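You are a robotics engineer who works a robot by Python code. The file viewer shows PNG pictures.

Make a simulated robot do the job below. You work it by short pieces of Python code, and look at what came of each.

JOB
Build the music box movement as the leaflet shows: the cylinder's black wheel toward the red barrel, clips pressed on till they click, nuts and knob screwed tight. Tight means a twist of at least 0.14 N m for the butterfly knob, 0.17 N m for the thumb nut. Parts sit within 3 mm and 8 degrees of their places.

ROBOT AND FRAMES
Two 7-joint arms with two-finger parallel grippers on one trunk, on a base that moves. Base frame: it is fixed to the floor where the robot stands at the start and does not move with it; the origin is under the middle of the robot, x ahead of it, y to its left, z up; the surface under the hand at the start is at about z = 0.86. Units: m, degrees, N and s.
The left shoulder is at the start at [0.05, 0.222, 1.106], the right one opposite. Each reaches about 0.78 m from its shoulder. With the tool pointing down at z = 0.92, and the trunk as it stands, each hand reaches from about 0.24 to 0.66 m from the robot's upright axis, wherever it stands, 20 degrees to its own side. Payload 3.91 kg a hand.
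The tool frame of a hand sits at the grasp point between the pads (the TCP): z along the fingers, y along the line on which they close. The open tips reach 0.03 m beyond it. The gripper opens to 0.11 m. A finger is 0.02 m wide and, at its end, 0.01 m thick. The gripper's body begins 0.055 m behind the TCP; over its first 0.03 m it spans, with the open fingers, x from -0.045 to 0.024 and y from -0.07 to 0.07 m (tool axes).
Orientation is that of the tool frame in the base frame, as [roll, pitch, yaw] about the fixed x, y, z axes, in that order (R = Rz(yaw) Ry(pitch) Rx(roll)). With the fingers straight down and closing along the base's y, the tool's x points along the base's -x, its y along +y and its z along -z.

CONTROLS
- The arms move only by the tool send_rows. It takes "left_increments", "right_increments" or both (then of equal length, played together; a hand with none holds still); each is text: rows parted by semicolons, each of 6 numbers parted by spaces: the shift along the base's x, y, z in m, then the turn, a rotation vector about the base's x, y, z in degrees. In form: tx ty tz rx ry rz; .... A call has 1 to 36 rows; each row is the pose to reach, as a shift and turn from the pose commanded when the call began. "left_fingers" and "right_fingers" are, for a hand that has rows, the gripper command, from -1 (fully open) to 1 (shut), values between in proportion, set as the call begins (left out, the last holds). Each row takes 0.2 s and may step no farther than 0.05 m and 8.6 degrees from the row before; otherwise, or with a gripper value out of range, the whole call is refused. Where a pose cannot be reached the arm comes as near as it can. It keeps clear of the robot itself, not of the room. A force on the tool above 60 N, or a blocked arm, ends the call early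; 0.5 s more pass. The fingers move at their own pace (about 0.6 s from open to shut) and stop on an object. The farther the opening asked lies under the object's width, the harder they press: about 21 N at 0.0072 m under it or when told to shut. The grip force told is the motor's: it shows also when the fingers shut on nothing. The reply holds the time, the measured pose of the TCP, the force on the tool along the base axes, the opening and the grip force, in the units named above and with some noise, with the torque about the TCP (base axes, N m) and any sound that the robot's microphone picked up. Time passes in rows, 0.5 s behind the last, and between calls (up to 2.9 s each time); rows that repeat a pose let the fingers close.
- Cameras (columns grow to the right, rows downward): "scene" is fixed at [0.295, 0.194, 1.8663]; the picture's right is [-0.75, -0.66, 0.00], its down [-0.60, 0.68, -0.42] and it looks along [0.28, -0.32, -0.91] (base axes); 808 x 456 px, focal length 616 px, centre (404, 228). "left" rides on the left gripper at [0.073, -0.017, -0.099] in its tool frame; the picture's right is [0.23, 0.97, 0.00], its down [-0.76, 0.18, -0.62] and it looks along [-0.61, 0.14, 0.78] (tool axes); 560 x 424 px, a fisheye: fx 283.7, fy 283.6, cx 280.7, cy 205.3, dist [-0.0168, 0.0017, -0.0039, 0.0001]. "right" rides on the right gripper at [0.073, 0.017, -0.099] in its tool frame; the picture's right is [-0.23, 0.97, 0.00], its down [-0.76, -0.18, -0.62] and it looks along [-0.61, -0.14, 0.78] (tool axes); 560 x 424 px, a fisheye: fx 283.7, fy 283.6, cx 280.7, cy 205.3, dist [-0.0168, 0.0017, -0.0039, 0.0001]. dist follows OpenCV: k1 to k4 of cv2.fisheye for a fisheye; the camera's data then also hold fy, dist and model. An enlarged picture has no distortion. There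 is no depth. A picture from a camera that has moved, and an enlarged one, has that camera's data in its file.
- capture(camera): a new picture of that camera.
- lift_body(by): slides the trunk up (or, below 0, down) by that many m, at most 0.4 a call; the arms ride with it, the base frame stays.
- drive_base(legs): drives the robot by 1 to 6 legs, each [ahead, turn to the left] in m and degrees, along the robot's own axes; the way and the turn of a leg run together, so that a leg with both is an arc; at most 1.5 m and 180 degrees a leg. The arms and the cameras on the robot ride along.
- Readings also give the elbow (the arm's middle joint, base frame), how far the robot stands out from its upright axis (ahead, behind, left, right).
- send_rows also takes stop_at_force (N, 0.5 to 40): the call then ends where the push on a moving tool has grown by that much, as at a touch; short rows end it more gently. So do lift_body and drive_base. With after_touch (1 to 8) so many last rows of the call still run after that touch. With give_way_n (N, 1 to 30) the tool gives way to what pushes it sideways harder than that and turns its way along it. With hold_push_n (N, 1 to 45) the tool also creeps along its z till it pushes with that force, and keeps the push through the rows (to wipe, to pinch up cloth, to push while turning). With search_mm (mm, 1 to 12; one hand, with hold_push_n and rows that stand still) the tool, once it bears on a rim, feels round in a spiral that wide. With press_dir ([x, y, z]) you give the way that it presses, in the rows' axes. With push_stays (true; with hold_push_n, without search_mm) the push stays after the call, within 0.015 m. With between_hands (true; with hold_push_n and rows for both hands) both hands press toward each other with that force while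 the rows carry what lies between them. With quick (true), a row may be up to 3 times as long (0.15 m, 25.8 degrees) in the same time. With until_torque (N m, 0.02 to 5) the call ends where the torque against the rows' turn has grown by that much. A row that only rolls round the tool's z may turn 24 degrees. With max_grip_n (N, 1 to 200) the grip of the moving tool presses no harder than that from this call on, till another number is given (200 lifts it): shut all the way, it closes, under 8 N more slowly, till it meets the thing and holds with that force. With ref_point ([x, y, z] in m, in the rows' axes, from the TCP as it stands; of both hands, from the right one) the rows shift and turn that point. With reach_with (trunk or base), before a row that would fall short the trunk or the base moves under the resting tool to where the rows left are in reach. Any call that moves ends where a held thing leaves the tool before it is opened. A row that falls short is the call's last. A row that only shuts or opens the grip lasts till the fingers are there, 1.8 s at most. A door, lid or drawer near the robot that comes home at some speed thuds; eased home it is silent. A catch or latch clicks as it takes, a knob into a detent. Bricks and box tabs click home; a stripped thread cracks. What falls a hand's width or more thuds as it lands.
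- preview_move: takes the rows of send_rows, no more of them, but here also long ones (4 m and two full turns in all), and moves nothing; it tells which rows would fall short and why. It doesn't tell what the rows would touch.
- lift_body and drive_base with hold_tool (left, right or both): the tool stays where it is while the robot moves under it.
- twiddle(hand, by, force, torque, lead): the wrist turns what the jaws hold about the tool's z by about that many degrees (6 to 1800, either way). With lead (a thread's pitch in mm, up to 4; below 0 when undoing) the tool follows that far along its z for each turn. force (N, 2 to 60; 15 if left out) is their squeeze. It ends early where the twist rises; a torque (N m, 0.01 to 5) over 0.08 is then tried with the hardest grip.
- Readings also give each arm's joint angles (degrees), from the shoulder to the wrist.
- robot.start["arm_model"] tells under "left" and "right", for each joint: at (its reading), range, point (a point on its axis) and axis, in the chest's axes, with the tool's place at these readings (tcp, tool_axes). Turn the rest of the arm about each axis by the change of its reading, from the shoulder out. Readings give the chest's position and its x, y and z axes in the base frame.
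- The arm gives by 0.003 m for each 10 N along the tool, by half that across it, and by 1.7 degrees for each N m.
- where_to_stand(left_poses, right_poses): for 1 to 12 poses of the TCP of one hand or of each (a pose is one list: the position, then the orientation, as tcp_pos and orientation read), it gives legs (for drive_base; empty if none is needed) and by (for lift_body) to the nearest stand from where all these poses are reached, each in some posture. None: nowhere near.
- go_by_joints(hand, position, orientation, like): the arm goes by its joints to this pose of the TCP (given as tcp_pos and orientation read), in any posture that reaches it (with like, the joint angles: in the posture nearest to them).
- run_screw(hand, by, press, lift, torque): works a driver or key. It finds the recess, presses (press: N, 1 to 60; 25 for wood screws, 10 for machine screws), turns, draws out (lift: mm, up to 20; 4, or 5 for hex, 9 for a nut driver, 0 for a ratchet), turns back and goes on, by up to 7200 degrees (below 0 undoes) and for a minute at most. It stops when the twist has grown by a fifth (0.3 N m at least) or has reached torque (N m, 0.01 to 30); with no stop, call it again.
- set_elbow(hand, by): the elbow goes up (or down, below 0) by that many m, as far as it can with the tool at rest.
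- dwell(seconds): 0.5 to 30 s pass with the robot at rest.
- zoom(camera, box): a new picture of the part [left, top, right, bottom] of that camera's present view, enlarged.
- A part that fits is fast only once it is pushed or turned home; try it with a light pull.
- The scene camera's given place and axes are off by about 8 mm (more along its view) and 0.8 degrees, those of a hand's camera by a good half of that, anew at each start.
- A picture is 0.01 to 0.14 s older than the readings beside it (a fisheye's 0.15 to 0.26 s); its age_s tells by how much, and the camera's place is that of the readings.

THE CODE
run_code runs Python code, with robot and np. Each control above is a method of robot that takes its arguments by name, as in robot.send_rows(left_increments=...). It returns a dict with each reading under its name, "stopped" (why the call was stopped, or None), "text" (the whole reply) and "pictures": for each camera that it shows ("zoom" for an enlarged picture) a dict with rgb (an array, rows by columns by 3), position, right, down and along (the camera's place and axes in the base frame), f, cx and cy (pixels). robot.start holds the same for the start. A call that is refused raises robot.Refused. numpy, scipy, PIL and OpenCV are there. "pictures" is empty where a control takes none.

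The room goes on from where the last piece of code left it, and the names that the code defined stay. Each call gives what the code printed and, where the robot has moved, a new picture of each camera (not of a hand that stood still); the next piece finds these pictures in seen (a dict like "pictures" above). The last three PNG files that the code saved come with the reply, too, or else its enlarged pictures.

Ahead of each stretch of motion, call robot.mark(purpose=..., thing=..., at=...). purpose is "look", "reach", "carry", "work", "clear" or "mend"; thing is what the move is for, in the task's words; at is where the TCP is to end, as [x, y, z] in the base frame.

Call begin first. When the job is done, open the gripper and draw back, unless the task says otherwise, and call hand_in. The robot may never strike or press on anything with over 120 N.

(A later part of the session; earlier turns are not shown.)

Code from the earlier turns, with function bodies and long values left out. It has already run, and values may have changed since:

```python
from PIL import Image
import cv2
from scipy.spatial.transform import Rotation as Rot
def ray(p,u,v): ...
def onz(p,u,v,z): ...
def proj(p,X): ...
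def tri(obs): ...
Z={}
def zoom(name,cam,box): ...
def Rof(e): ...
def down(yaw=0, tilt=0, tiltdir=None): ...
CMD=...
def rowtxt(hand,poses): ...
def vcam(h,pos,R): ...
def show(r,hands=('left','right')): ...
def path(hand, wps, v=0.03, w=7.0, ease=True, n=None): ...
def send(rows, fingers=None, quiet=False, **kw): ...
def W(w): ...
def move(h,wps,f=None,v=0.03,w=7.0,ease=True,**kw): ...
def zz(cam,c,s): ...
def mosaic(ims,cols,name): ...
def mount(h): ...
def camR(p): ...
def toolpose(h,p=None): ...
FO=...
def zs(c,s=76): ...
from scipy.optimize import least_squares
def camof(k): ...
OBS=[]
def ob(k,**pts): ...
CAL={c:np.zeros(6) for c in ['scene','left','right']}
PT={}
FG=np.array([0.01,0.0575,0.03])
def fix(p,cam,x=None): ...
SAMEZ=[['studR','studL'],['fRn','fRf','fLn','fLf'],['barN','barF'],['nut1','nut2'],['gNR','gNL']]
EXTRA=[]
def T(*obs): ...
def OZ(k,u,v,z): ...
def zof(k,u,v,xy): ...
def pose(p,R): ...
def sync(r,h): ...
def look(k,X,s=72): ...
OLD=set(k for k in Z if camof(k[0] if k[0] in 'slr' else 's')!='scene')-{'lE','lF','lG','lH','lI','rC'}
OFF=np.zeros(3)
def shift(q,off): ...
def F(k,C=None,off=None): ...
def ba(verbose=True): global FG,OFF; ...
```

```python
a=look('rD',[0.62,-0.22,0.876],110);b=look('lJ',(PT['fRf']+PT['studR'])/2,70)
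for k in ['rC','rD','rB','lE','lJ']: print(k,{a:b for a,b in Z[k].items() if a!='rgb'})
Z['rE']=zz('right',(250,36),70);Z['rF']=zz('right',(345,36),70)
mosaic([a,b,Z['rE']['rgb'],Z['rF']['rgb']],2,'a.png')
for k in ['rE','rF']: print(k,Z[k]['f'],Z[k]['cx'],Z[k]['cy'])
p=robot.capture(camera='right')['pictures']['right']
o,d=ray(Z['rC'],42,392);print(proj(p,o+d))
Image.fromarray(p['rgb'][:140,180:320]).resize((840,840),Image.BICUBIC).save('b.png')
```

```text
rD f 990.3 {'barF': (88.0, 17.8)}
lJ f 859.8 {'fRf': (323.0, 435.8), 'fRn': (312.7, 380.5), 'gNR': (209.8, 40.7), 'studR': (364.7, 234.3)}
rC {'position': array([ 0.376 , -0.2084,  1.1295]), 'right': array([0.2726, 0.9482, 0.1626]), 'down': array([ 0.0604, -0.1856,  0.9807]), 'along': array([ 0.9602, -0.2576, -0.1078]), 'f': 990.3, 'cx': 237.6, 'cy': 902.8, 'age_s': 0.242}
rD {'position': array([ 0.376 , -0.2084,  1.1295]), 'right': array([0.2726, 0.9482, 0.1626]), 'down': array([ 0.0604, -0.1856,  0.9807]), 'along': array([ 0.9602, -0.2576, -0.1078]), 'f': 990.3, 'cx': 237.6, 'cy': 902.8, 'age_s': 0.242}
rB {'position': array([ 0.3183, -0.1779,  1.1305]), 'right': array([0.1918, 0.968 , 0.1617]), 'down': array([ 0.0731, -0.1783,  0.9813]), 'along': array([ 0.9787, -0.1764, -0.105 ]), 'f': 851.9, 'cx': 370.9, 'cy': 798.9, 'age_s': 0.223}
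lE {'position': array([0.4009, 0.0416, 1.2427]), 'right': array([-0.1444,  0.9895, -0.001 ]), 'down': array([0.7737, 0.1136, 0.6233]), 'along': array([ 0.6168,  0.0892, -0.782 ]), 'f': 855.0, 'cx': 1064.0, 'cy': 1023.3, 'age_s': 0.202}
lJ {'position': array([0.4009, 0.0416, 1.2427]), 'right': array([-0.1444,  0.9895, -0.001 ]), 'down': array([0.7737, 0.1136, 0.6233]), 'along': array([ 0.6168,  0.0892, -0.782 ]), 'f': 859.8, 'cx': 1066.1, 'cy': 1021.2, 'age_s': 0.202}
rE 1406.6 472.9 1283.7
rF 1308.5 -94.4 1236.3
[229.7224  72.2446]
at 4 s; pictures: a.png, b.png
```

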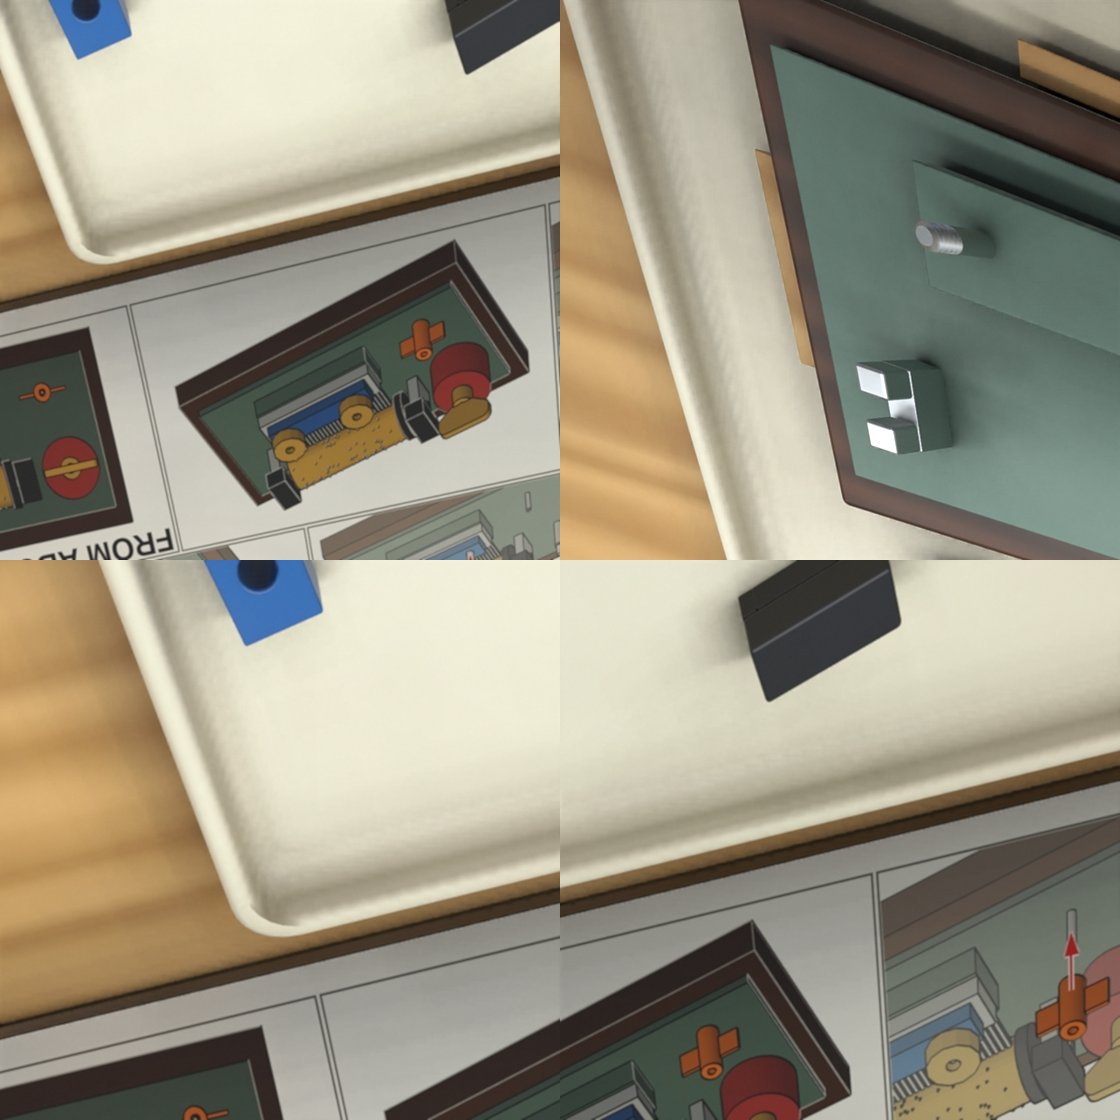

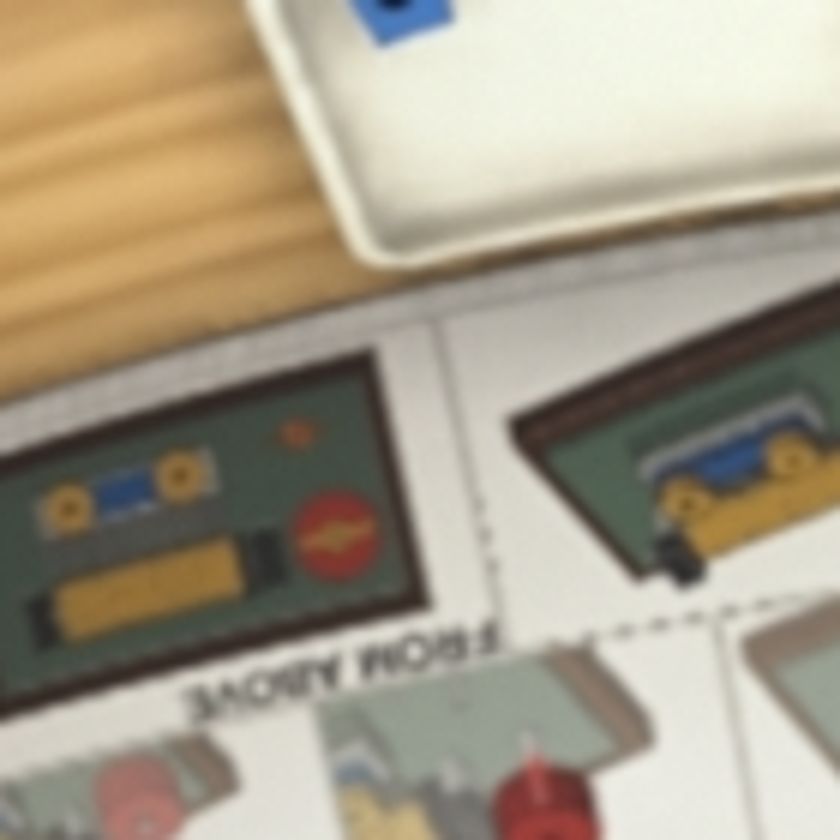

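```python
def bez(hand,ctrl,R,v=0.03,w=7.0,n=None,r0=0.0,r1=1.0):
    # smooth Bezier path from the commanded pose via control points; the turn runs from r0 to r1 of the way
    from math import comb
    P=np.array([CMD[hand][0]]+[np.array(c,float) for c in ctrl]);m=len(P)-1;t=np.linspace(0,1,400)
    C=sum(comb(m,i)*np.outer(t**i*(1-t)**(m-i),P[i]) for i in range(m+1));S=np.r_[0,np.cumsum(np.linalg.norm(np.diff(C,axis=0),axis=1))]
    R0=CMD[hand][1]
    rv=(R*R0.inv()).as_rotvec()
    if n is None: n=max(4,int(np.ceil(max(S[-1]/v,np.degrees(np.linalg.norm(rv))/w/(r1-r0))+2)))
    wts=np.ones(n);wts[[0,-1]]=0.3;wts[[1,-2]]=0.7;ss=np.cumsum(wts)/wts.sum()
    return [(np.array([np.interp(s*S[-1],S,C[:,k]) for k in range(3)]),Rot.from_rotvec(rv*np.clip((s-r0)/(r1-r0),0,1))*R0) for s in ss]
def prev(rows):
    n=max(len(v) for v in rows.values())
    print(robot.preview_move(**{h+'_increments':rowtxt(h,list(p)+[p[-1]]*(n-len(p))) for h,p in rows.items()})['text'])
def tp(h):
    t,R=toolpose(h);e=(R*down(0).inv()).as_euler('zyx',degrees=True);print(h,'true',t,'yaw,ry,rx',e.round(2),'cmd err mm',((t-CMD[h][0])*1000).round(2),(R*CMD[h][1].inv()).as_rotvec(degrees=True).round(2));return t,R
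rows={'left':bez('left',[[0.50,0.065,1.0],[0.58,0.095,0.98],[0.681,0.1245,0.975]],down(80.6)),'right':bez('right',[[0.48,-0.33,1.02]],down(0))}
prev(rows)
robot.mark(purpose='reach',thing='cylinder',at=[0.681,0.1245,0.915])
r=send(rows,{'left':W(0.044),'right':W(0.046)})
tp('left');tp('right')
```

```text
every row is in reach
t 7.0 stopped: None
  left pos [0.6809, 0.1252, 0.9733] ori [179.9, 0.2, -99.6] F [-0.3, 0.2, -0.1] T [-0.01, 0.02, 0.0] w 0.0438 g 0.0 q [101.9, 19.2, -104.2, 50.0, -75.0, 89.6, -65.2]
  right pos [0.4817, -0.3279, 1.0223] ori [-179.9, 0.2, -179.8] F [0.0, -0.2, 0.6] T [-0.03, -0.02, 0.02] w 0.0456 g 0.1 q [103.7, 59.3, -87.9, 101.6, -80.4, 102.2, -141.7]
  > left joints allow a turn about the tool's z of: [100.0, -240.0]
  > right joints allow a turn about the tool's z of: [310.0, -30.0]
left true [0.6804 0.1232 0.9749] yaw,ry,rx [80.58  0.02  0.07] cmd err mm [-0.63 -1.33 -0.11] [ 0.07  0.02 -0.02]
right true [ 0.4806 -0.3289  1.0212] yaw,ry,rx [-0.01 -0.06 -0.2 ] cmd err mm [0.58 1.07 1.24] [-0.2  -0.06 -0.01]
at 7 s; pictures: scene, right, left
```

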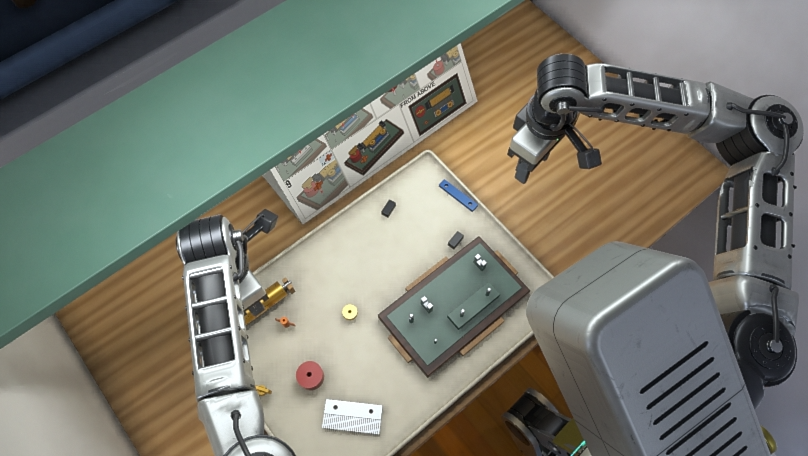

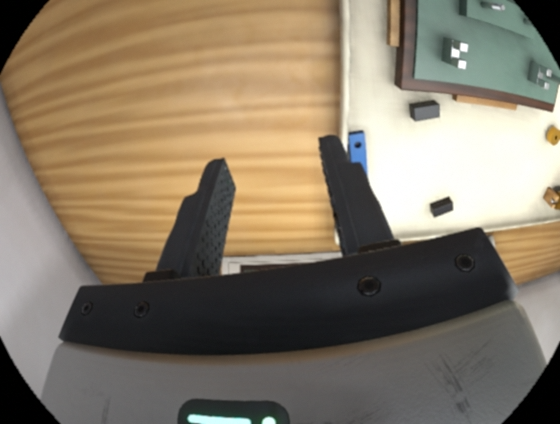

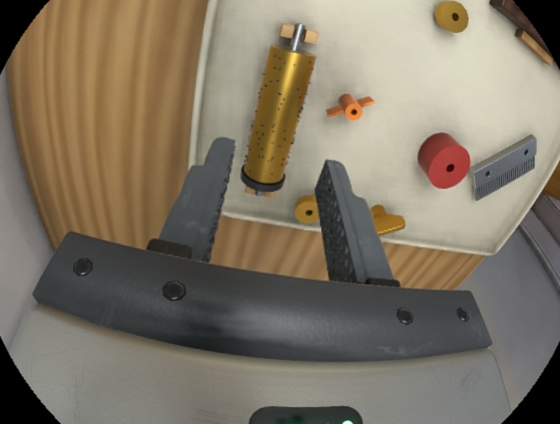

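```python
mosaic([look('lK',PT['fan'],72),look('lL',PT['nut1'],72),look('lM',PT['barrel']+[-0.02,0.005,0],90),look('lN',[0.668,0.195,0.885],100)],2,'a.png')
mosaic([look('rG',PT['fRn']+[-0.015,0.015,0],80),look('rH',[0.525,-0.23,0.878],110),look('lO',[0.67,0.065,0.893],72),look('rI',PT['fLn'],60)],2,'b.png')
mosaic([look('sG',(PT['arbor']+PT['pin'])/2+[0,-0.01,0],76),look('sH',PT['nut1'],76)],1,'c.png')
```

```text
lK f 1761.3 {'fan': (255.1, 301.8)}
lL f 801.9 {'nut1': (246.9, 230.9)}
lM f 975.8 {'barrel': (146.0, 275.5), 'combF': (360.8, 289.7)}
lN f 1548.0 {'nut2': (405.9, 327.4)}
rG f 347.7 {'arbor': (476.9, 468.2), 'fLf': (359.1, 498.9), 'fLn': (388.8, 458.3), 'fRf': (105.3, 516.9), 'fRn': (119.0, 479.7), 'gNR': (81.3, 272.3), 'pin': (558.0, 291.0), 'studL': (457.3, 307.3), 'studR': (286.7, 322.4)}
rH f 1044.5 {'barN': (94.9, 404.7)}
lO f 1421.5 {}
rI f 340.5 {'arbor': (478.9, 458.3), 'fLf': (363.5, 488.3), 'fLn': (392.6, 448.6), 'fRf': (114.9, 506.0), 'fRn': (128.4, 469.5), 'gNR': (91.5, 266.4), 'pin': (558.3, 284.7), 'studL': (459.7, 300.7), 'studR': (292.6, 315.4)}
sG f 3688.5 {'arbor': (307.0, 180.8), 'fLf': (382.9, 83.5), 'fLn': (418.8, 124.2), 'pin': (453.0, 330.1), 'studL': (616.0, 153.8), 'studR': (773.5, 25.8)}
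sH f 3688.5 {'arbor': (773.9, 252.6), 'fan': (10.6, 283.5), 'nut1': (404.9, 230.9)}
at 7 s; pictures: a.png, b.png, c.png
```

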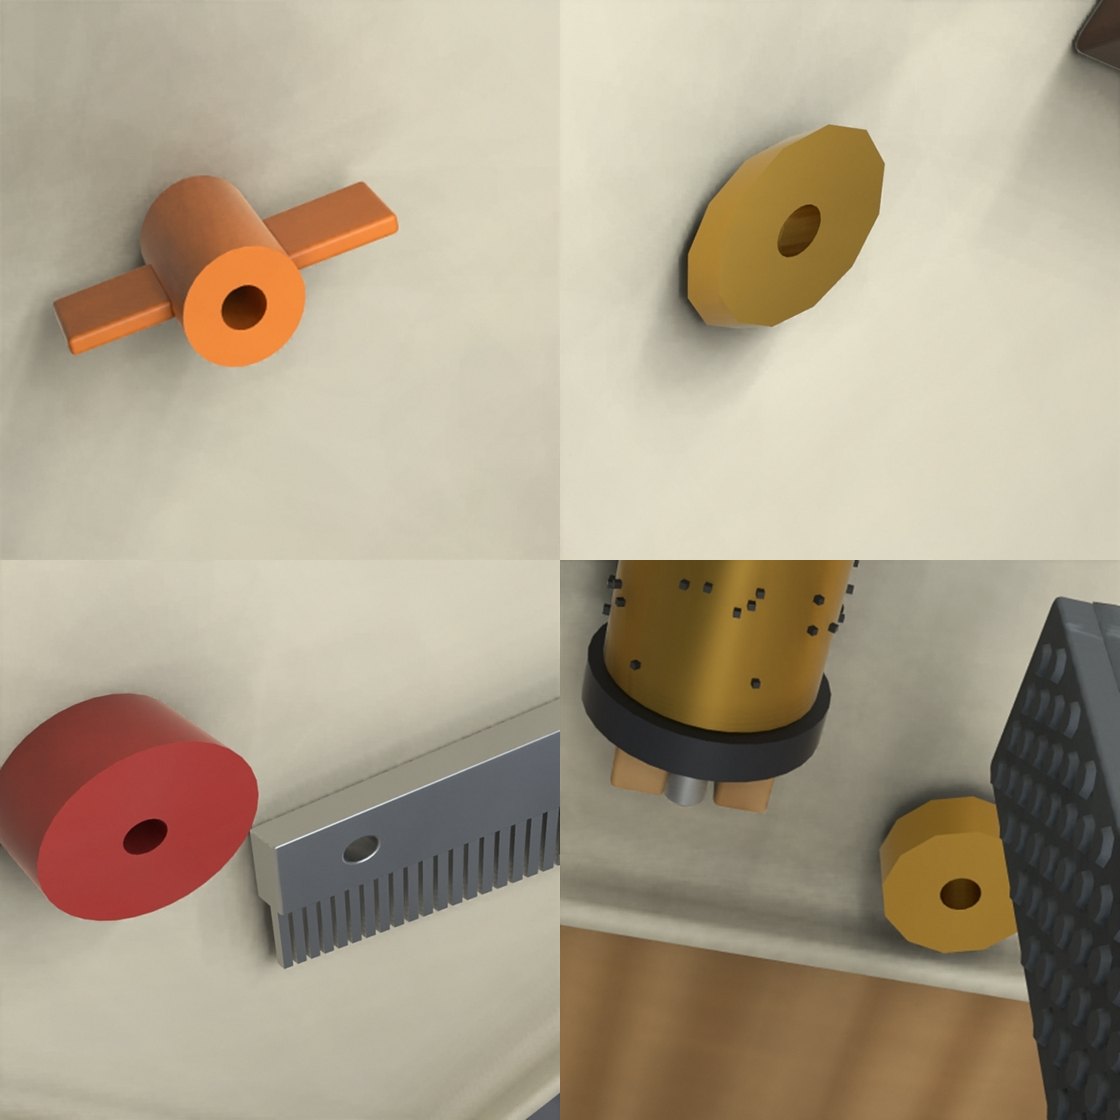

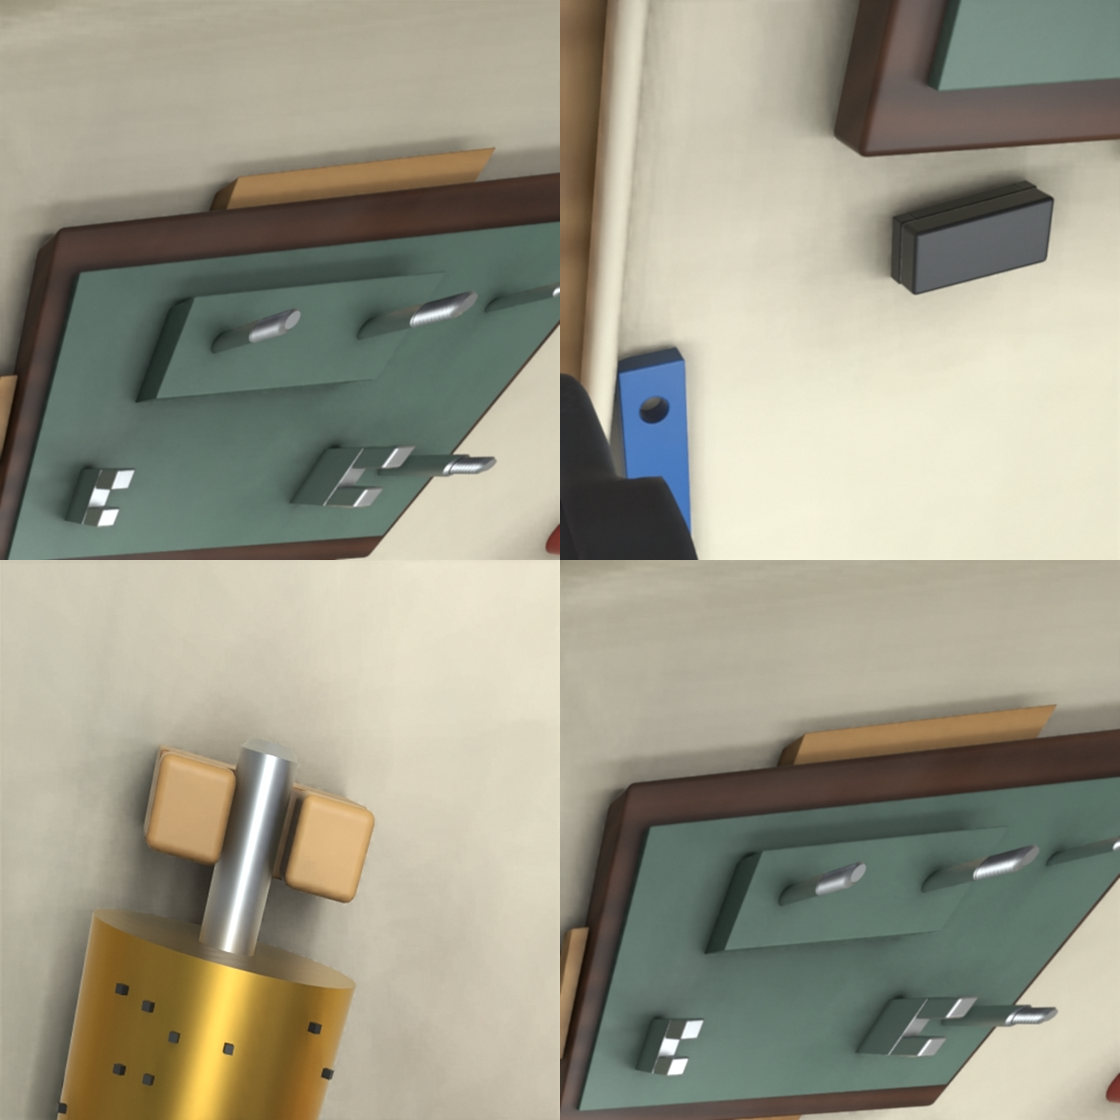

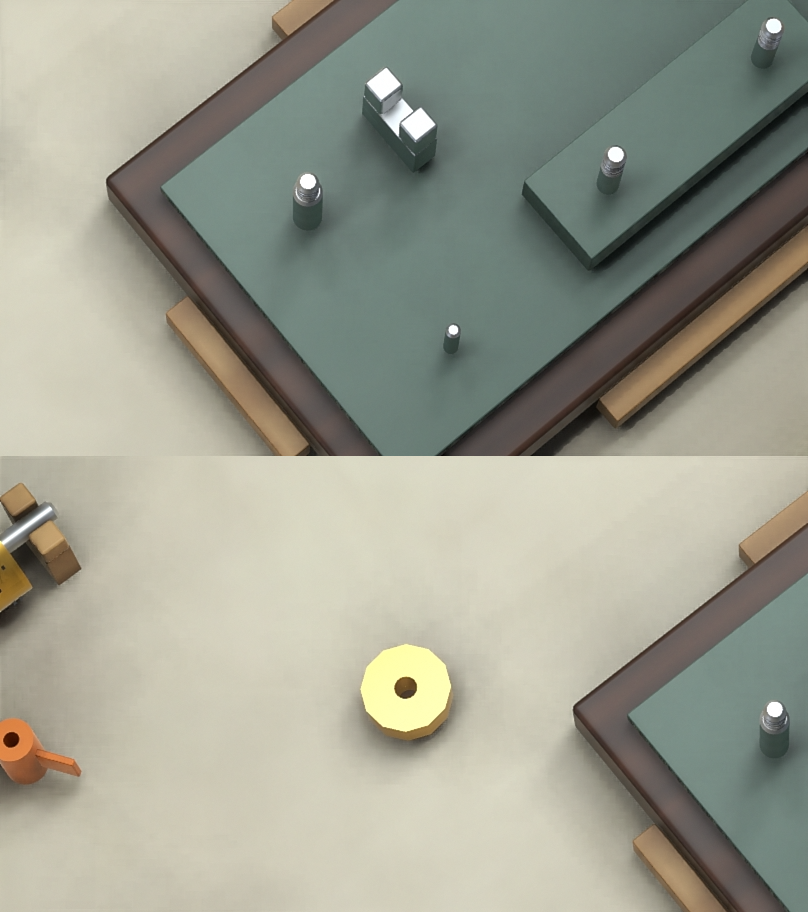

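```python
OBS=[o for o in OBS if o[0] not in ('lE','lF','lG','lH','lI','rC','s1')]
ob('lK',fan=(243.5,307));ob('lL',nut1=(239,230.5));ob('lM',barrel=(145,276.5),combF=(360.5,289));ob('lN',nut2=(400,333.5))
ob('rG',fRf=(107.5,517.5),fRn=(121.5,479),gNR=(80,272.5),studR=(292,320.5),studL=(467,304),arbor=(487,465),fLn=(396,457),fLf=(366,497))
ob('rH',barN=(94,409.5));ob('sG',arbor=(307.5,181),pin=(453,329.5));ob('sH',nut1=(405,231))
ob('lO',restRf=(191,809-560),restRn=(331,847-560));ob('sH',restRf=(18,498-456),restRn=(49,537-456))
ba()
```

```text
scene [ 9.37 -7.81  0.15] [-0.48 -0.53 -0.09] sd [3.03 2.66 0.83]
left [ 0.91 -0.45  4.54] [-0.08  0.33 -0.15] sd [0.25 0.47 0.43]
right [2.65 1.25 3.41] [0.1  0.09 0.12] sd [0.28 0.49 0.29]
arbor [ 0.4753 -0.0282  0.9261] [0.4 0.4 0.6]
barF [ 0.5985 -0.2641  0.8782] [0.7 0.4 0.6]
barN [ 0.5424 -0.2641  0.8782] [0.6 0.3 0.6]
barrel [0.5378 0.1431 0.8944] [0.3 0.3 0.6]
combF [0.4744 0.1511 0.8789] [0.4 0.3 0.7]
combN [0.4289 0.1186 0.8789] [0.4 0.4 0.7]
fLf [ 0.479  -0.0632  0.9201] [0.4 0.3 0.5]
fLn [ 0.4645 -0.061   0.9201] [0.4 0.3 0.5]
fRf [ 0.4607 -0.1777  0.9202] [0.5 0.3 0.5]
fRn [ 0.4465 -0.1756  0.9202] [0.5 0.3 0.5]
fan [0.6309 0.1093 0.8945] [0.2 0.4 0.7]
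gNL [0.4082 0.0089 0.893 ] [0.4 0.4 0.7]
gNR [ 0.3759 -0.1931  0.893 ] [0.5 0.4 0.7]
nut1 [0.5641 0.0255 0.8836] [0.3 0.4 0.6]
nut2 [0.6481 0.2059 0.8837] [0.2 0.4 0.6]
pin [ 0.4225 -0.0267  0.9112] [0.4 0.4 0.9]
restRf [0.6789 0.0603 0.8974] [0.2 0.4 1.1]
restRn [0.6645 0.0625 0.8965] [0.2 0.4 1. ]
studL [ 0.4182 -0.086   0.9333] [0.4 0.4 0.5]
studR [ 0.4094 -0.1411  0.9333] [0.4 0.4 0.5]
OFF [ 0.0002 -0.0011  0.0037] FG [0.0097 0.0559 0.0272] rms 0.72 worst [(('rB', 'barN'), 1.8), (('lN', 'nut2'), 1.6), (('lC', 'fRn'), 1.5), (('lfa', 'fLn'), 1.5), (('rA', 'studL'), 1.5)]
dists [np.float64(55.83), np.float64(56.12), np.float64(55.92), np.float64(115.98), np.float64(14.33)]
at 7 s; pictures: none, as the robot has not moved
```

```python
def circ(c,r,ax=(0,0,1),n=48):
    ax=np.array(ax,float);ax/=np.linalg.norm(ax);e1=np.cross(ax,[1,0,0] if abs(ax[0])<0.9 else [0,1,0]);e1/=np.linalg.norm(e1);e2=np.cross(ax,e1)
    t=np.linspace(0,2*np.pi,n+1);return np.array(c)+r*(np.outer(np.cos(t),e1)+np.outer(np.sin(t),e2))
def rect(c,yaw,lx,ly):
    R=Rot.from_euler('z',yaw,degrees=True) if np.isscalar(yaw) else yaw
    return np.array(c)+R.apply(np.array([[1,1,0],[1,-1,0],[-1,-1,0],[-1,1,0],[1,1,0]])*[lx/2,ly/2,0])
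def over(k,lines,col=(255,0,255)):
    im=Z[k]['rgb'].copy();q=F(k)
    for L in lines:
        u=np.array([proj(q,X) for X in L]);cv2.polylines(im,[np.round((u-0.5)*16).astype(np.int32)],False,col,1,cv2.LINE_AA,4)
    return im
def uy(deg): return np.array([np.cos(np.radians(deg)),np.sin(np.radians(deg)),0])
UP=np.array([0,0,1.])
print(T(('sA',535,78),('lA',48,277),('lO',270,191)))
print(T(('sA',192,352),('lA',487,388),('lN',184,230)),T(('sA',164,313),('lA',468,427),('lN',80,208)))
print(OZ('lN',125,232,0.894),OZ('lO',228,385,0.894))
def cylm(c,a):
    return [circ(c+a*s,r,a) for s,r in [(-0.065,0.003),(-0.047,0.003),(-0.047,0.015),(0.043,0.015),(0.043,0.0175),(0.049,0.0175),(0.065,0.003)]]
cc=np.array([0.6807,0.1187,0.894]);ca=uy(81.0)
mosaic([over('lO',cylm(cc,ca)),over('lN',cylm(cc,ca)),over('lA',cylm(cc,ca))],3,'a.png');mosaic([over('sA',cylm(cc,ca))],1,'b.png')
fc=(PT['fLf']+PT['fLn']+PT['fRf']+PT['fRn'])/4;d=PT['fLf']+PT['fLn']-PT['fRf']-PT['fRn'];print(fc,np.degrees(np.arctan2(d[1],d[0])));d=PT['gNL']-PT['gNR'];print(np.degrees(np.arctan2(d[1],d[0])))
```

```text
(array([0.6712, 0.0552, 0.8934]), [0.39, 0.22, 0.25])
(array([0.6828, 0.1777, 0.8967]), [0.07, 0.86, 0.84]) (array([0.6973, 0.1754, 0.8977]), [0.25, 0.24, 0.18])
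[0.6913 0.1816 0.894 ] [0.6739 0.072  0.894 ]
[ 0.4627 -0.1194  0.9201] 80.9935487643413
80.92713793612347
at 7 s; pictures: a.png, b.png
```

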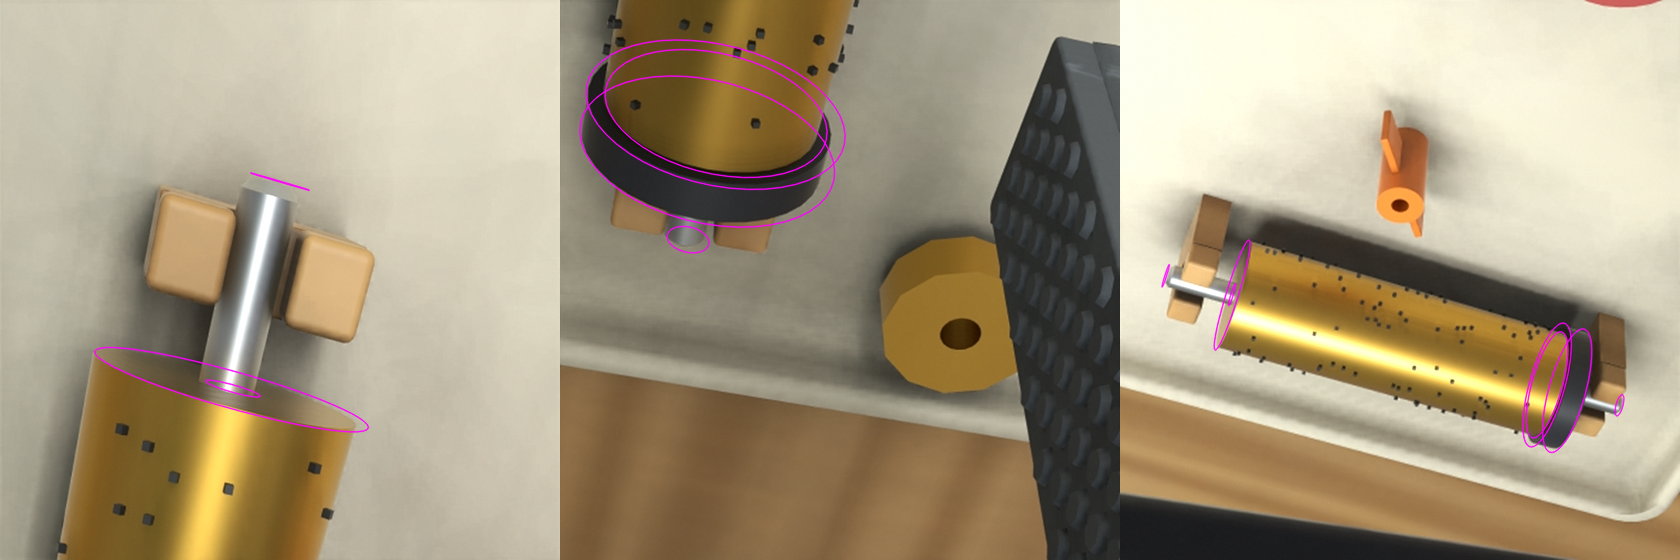

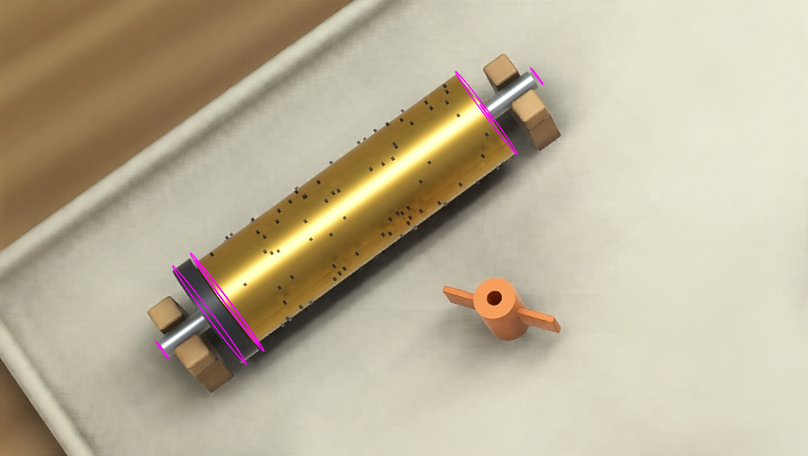

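```python
for h in ['left','right']: sync(None,h)
cc=np.array([0.6810,0.1189,0.893]);A=uy(80.95);B=uy(-9.05)
g=cc+0.006*A+[0,0,0.022]
robot.mark(purpose='reach',thing='cylinder',at=list(g))
r=move('left',[(g,down(81))],v=0.02)
tp('left')
def grip(h,f=1,**kw): return send({h:[tuple(CMD[h])]},{h:f},**kw)
r=grip('left');tp('left')
```

```text
t 8.3 stopped: None
  left pos [0.6844, 0.1245, 0.9142] ori [180.0, 0.3, -99.6] F [-0.1, -0.6, 0.0] T [0.01, -0.03, 0.01] w 0.0438 g 0.0 q [96.2, 19.5, -105.3, 50.4, -77.2, 83.7, -65.1]
  > left joints allow a turn about the tool's z of: [100.0, -240.0]
left true [0.6831 0.1249 0.9147] yaw,ry,rx [80.63 -0.05  0.18] cmd err mm [ 1.19  0.04 -0.27] [ 0.18 -0.05 -0.37]
t 8.9 stopped: None
  left pos [0.6827, 0.1261, 0.9143] ori [179.9, 0.1, -99.0] F [-2.5, -0.7, 0.1] T [0.01, 0.05, 0.05] w 0.0277 g 21.3 q [96.2, 19.5, -105.3, 50.5, -77.2, 83.8, -64.6]
  > left joints allow a turn about the tool's z of: [100.0, -240.0]
left true [0.6831 0.1248 0.9154] yaw,ry,rx [81.14  0.04  0.19] cmd err mm [1.18 0.   0.45] [0.19 0.04 0.14]
at 9 s; pictures: scene, left
```

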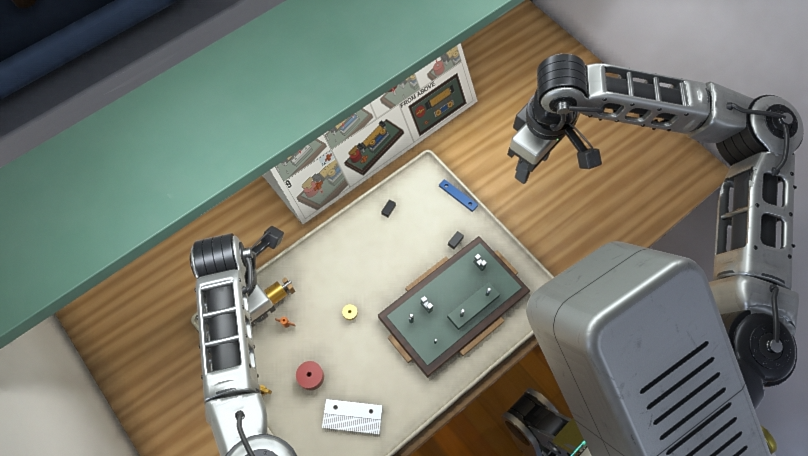

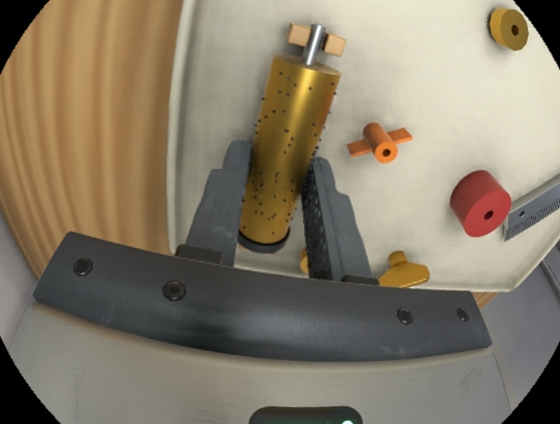

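```python
i1=look('lP',PT['fan'],80);i2=look('lQ',PT['nut1'],70);i3=look('lR',PT['barrel'],80);i4=look('lS',[0.588,0.2,0.89],76)
mosaic([i1,i2,i3,i4],2,'a.png')
def poly(hand,wps,R=None,v=0.03,w=7.0,rad=0.025,r0=0.1,r1=0.85,yaw=None,n=None,slow=(0.3,0.7)):
    # polyline with rounded corners; turn between r0 and r1 of the way (yaw: turn about z by that many degrees)
    P=[CMD[hand][0]]+[np.array(p,float) for p in wps];C=[P[0]]
    for i in range(1,len(P)-1):
        d0=P[i]-P[i-1];d1=P[i+1]-P[i];l0=np.linalg.norm(d0);l1=np.linalg.norm(d1)
        a=P[i]-d0/l0*min(rad,l0*0.5);b=P[i]+d1/l1*min(rad,l1*0.5)
        C+=[(1-t)**2*a+2*t*(1-t)*P[i]+t*t*b for t in np.linspace(0,1,15)]
    C=np.array(C+[P[-1]]);S=np.r_[0,np.cumsum(np.linalg.norm(np.diff(C,axis=0),axis=1))]
    R0=CMD[hand][1];R=R0 if R is None else R
    if yaw is None: rv=(R*R0.inv()).as_rotvec();rest=np.zeros(3)
    else: rv=np.radians([0,0,yaw]);rest=(R*(Rot.from_rotvec(rv)*R0).inv()).as_rotvec()
    if n is None: n=max(4,int(np.ceil(max(S[-1]/v,np.degrees(np.linalg.norm(rv))/w/(r1-r0))+2)))
    wts=np.ones(n);wts[[0,-1]]=slow[0];wts[[1,-2]]=slow[1];ss=np.cumsum(wts)/wts.sum();out=[]
    for s in ss:
        f=np.clip((s-r0)/(r1-r0),0,1)
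        out.append((np.array([np.interp(s*S[-1],S,C[:,k]) for k in range(3)]),Rot.from_rotvec(rest*f)*Rot.from_rotvec(rv*f)*R0))
    return out
def atz(p,z): return np.array([p[0],p[1],z])
CMD['left'][0]=CMD['left'][0]+[0.0006,0,0]
tgt=atz(fc+0.006*A,0.952)
rows={'left':poly('left',[atz(CMD['left'][0],0.985),atz(tgt,0.985),tgt],down(80.95))}
prev(rows)
robot.mark(purpose='carry',thing='cylinder',at=list(atz(tgt,0.938)))
r=send(rows);tp('left')
mosaic([look('lT',PT['fRn']+[0.007,0,0.005],76),look('lU',PT['studR'],76),look('lV',PT['pin'],76),look('rJ',PT['fRn']+[0.007,0,0.005],50)],2,'b.png')
```

```text
lP f 1570.2 {'fan': (254.7, 298.9)}
lQ f 374.0 {'nut1': (285.5, 408.4)}
lR f 980.6 {'barrel': (231.0, 273.2), 'combF': (477.1, 269.4)}
lS f 1549.9 {}
every row is in reach
t 12.5 stopped: None
  left pos [0.4658, -0.1127, 0.9511] ori [180.0, 0.1, -99.0] F [0.3, 0.2, -2.0] T [0.01, 0.0, -0.02] w 0.0278 g 21.0 q [105.4, 0.0, -101.1, 84.7, -73.5, 81.0, -12.3]
  > left joints allow a turn about the tool's z of: [160.0, -210.0]
left true [ 0.4647 -0.1148  0.9508] yaw,ry,rx [80.96 -0.05  0.11] cmd err mm [ 1.08 -1.33 -1.17] [ 0.11 -0.05  0.01]
lT f 1346.6 {'fRf': (166.0, 269.9), 'fRn': (341.3, 317.2)}
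lU f 1526.3 {'studR': (250.9, 302.1)}
lV f 1906.7 {'gNL': (308.2, 337.2), 'pin': (264.8, 263.8), 'studL': (483.4, 6.2)}
rJ f 1229.5 {'fRf': (176.3, 383.3), 'fRn': (225.6, 250.3)}
at 13 s; pictures: scene, left, a.png, b.png
```

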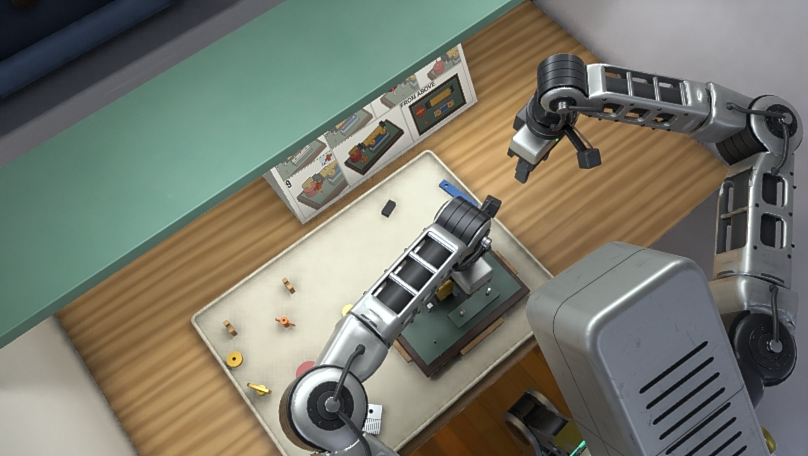

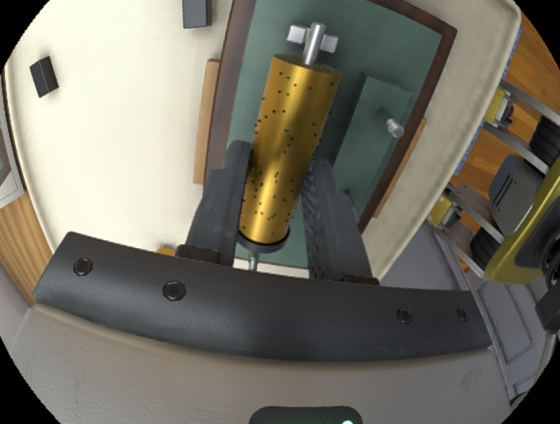

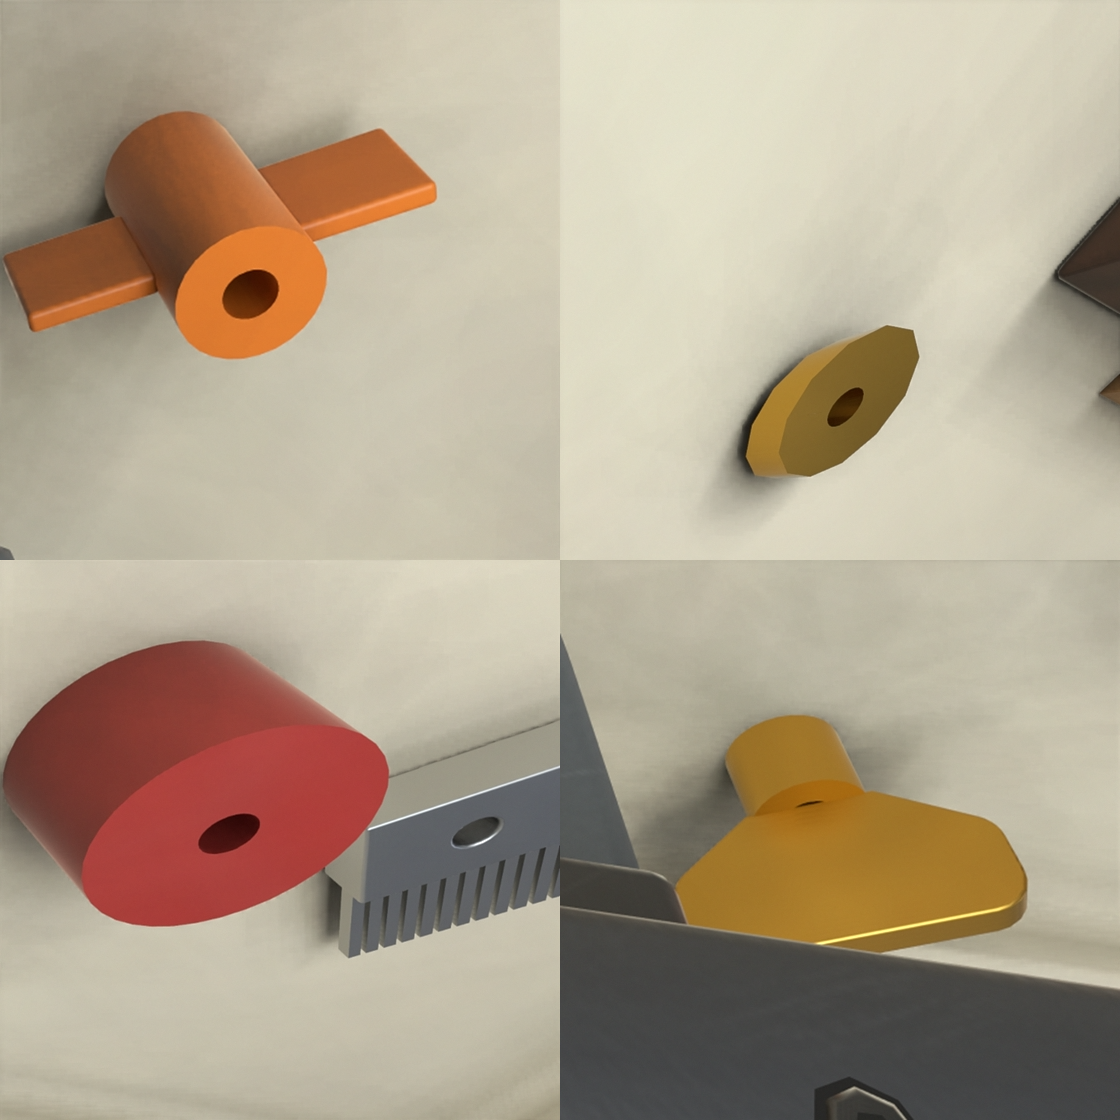

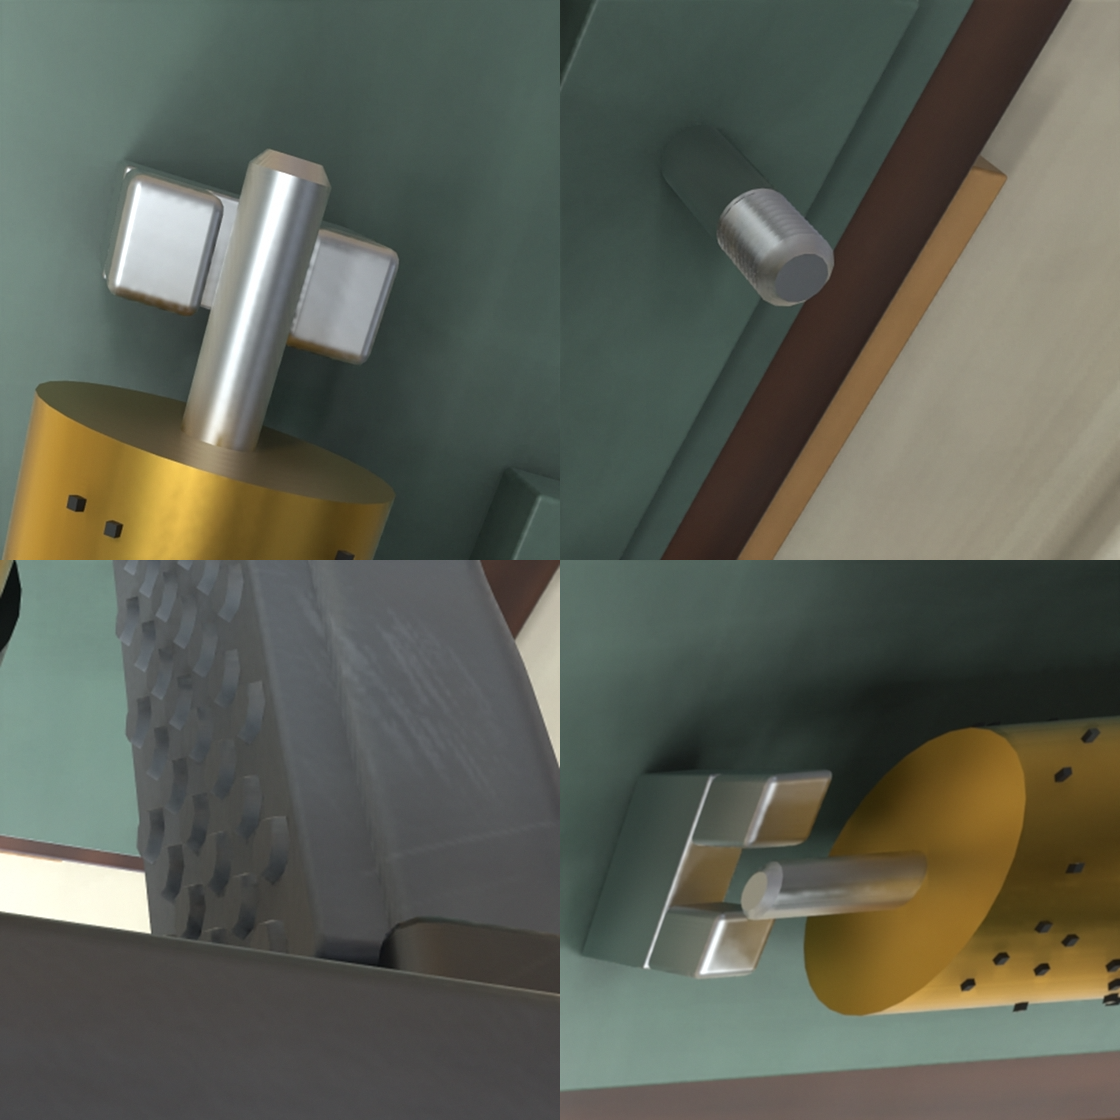

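```python
ob('lP',fan=(250.5,294));ob('lQ',nut1=(285.5,407));ob('lR',barrel=(229,273.5),combF=(477.5,271.5))
ob('lT',fRf=(166,246),fRn=(345,298));ob('lU',studR=(241,278));ob('rJ',fRf=(176,387),fRn=(230,249))
ba()
fc=(PT['fLf']+PT['fLn']+PT['fRf']+PT['fRn'])/4
def ab(X,o=None):
    e=np.array(X)-(fc if o is None else o);return np.array([e@A*1000,e@B*1000,X[2]*1000]).round(2)
for o in [(('lT',295,157),('rJ',195,332)),(('lT',218,440),('rJ',352,314))]:
    X,e=T(*o);print(ab(X),e)
print('tcp',ab(toolpose('left')[0]))
for n in ['fRf','fRn','fLf','fLn','studR','studL','arbor','pin']: print(n,ab(PT[n]))
```

```text
scene [ 7.51 -7.7  -1.87] [-0.45 -0.46 -0.25] sd [2.66 2.56 0.6 ]
left [0.74 0.19 4.74] [-0.07  0.35 -0.26] sd [0.24 0.34 0.4 ]
right [2.47 1.21 3.74] [-0.06  0.07  0.05] sd [0.27 0.38 0.25]
arbor [ 0.4757 -0.0283  0.9255] [0.3 0.3 0.6]
barF [ 0.5996 -0.2646  0.878 ] [0.5 0.3 0.6]
barN [ 0.5433 -0.2646  0.878 ] [0.4 0.2 0.6]
barrel [0.5377 0.1437 0.8942] [0.3 0.3 0.5]
combF [0.4742 0.1515 0.8789] [0.3 0.3 0.5]
combN [0.4287 0.1187 0.8789] [0.3 0.3 0.6]
fLf [ 0.4794 -0.0633  0.92  ] [0.3 0.3 0.5]
fLn [ 0.4648 -0.0612  0.92  ] [0.3 0.3 0.5]
fRf [ 0.4613 -0.1784  0.92  ] [0.2 0.2 0.5]
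fRn [ 0.4469 -0.1761  0.9201] [0.2 0.2 0.5]
fan [0.6311 0.1099 0.8941] [0.2 0.3 0.5]
gNL [0.4082 0.0087 0.8925] [0.3 0.3 0.7]
gNR [ 0.3764 -0.1939  0.8925] [0.3 0.3 0.7]
nut1 [0.5643 0.0258 0.8834] [0.3 0.3 0.5]
nut2 [0.6481 0.2067 0.8835] [0.2 0.3 0.5]
pin [ 0.4228 -0.027   0.9105] [0.3 0.3 0.9]
restRf [0.6792 0.0609 0.8974] [0.2 0.3 1. ]
restRn [0.6647 0.0631 0.8965] [0.2 0.3 0.8]
studL [ 0.4186 -0.0864  0.9323] [0.3 0.3 0.5]
studR [ 0.4101 -0.1419  0.9323] [0.2 0.3 0.5]
OFF [-0.0006 -0.0012  0.0044] FG [0.0096 0.0554 0.0262] rms 0.93 worst [(('lN', 'nut2'), 2.0), (('lT', 'fRf'), 1.7), (('sD', 'fRn'), 1.7), (('lfa', 'fLn'), 1.6), (('sD', 'studR'), 1.6)]
dists [np.float64(56.11), np.float64(56.35), np.float64(56.09), np.float64(116.36), np.float64(14.59)]
[-65.76   0.6  930.6 ] [0.23, 0.23]
[-48.04   0.32 931.37] [0.65, 0.65]
tcp [  5.14   0.83 950.83]
fRf [-58.17   7.43 920.03]
fRn [-58.23  -7.17 920.06]
fLf [ 58.28   7.25 919.98]
fLn [ 58.12  -7.51 919.97]
studR [-30.18 -48.83 932.26]
studL [ 25.93 -49.15 932.28]
arbor [ 92.25  -1.91 925.45]
pin [ 85.26 -54.42 910.54]
at 13 s; pictures: none, as the robot has not moved
```

```python
sync(None,'left');p=CMD['left'][0]+0.001*A-0.0006*B;R=down(80.95)
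rows=[(atz(p,z),R) for z in [0.948,0.945,0.942,0.939,0.937,0.9355,0.934,0.933]]
r=send({'left':rows},stop_at_force=5);t,_=tp('left');print(ab(t))
mosaic([look('lT2',PT['fRn']+[0.007,0,0.0],76),look('rJ2',PT['fRn']+[0.007,0,0.0],50)],2,'a.png')
print(ab(T(('lT2',295,157),('rJ2',195,332))[0]))
```

```text
t 14.6 stopped: None
  left pos [0.4639, -0.1111, 0.9348] ori [-180.0, 0.2, -99.1] F [0.3, 0.1, -0.1] T [-0.1, -0.01, -0.02] w 0.0278 g 20.5 q [103.9, 0.2, -102.4, 85.6, -75.0, 79.4, -11.8]
  > left joints allow a turn about the tool's z of: [160.0, -210.0]
left true [ 0.4632 -0.1113  0.9353] yaw,ry,rx [80.91 -0.12  0.2 ] cmd err mm [-1.08  2.39  2.25] [ 0.2  -0.12 -0.04]
[  8.33  -1.22 935.25]
lT2 f 1302.9 {'fRf': (159.5, 248.9), 'fRn': (360.1, 307.2)}
rJ2 f 1253.9 {'fRf': (198.9, 387.3), 'fRn': (251.9, 248.9)}
[-64.87   0.63 925.07]
at 15 s; pictures: scene, left, a.png
```

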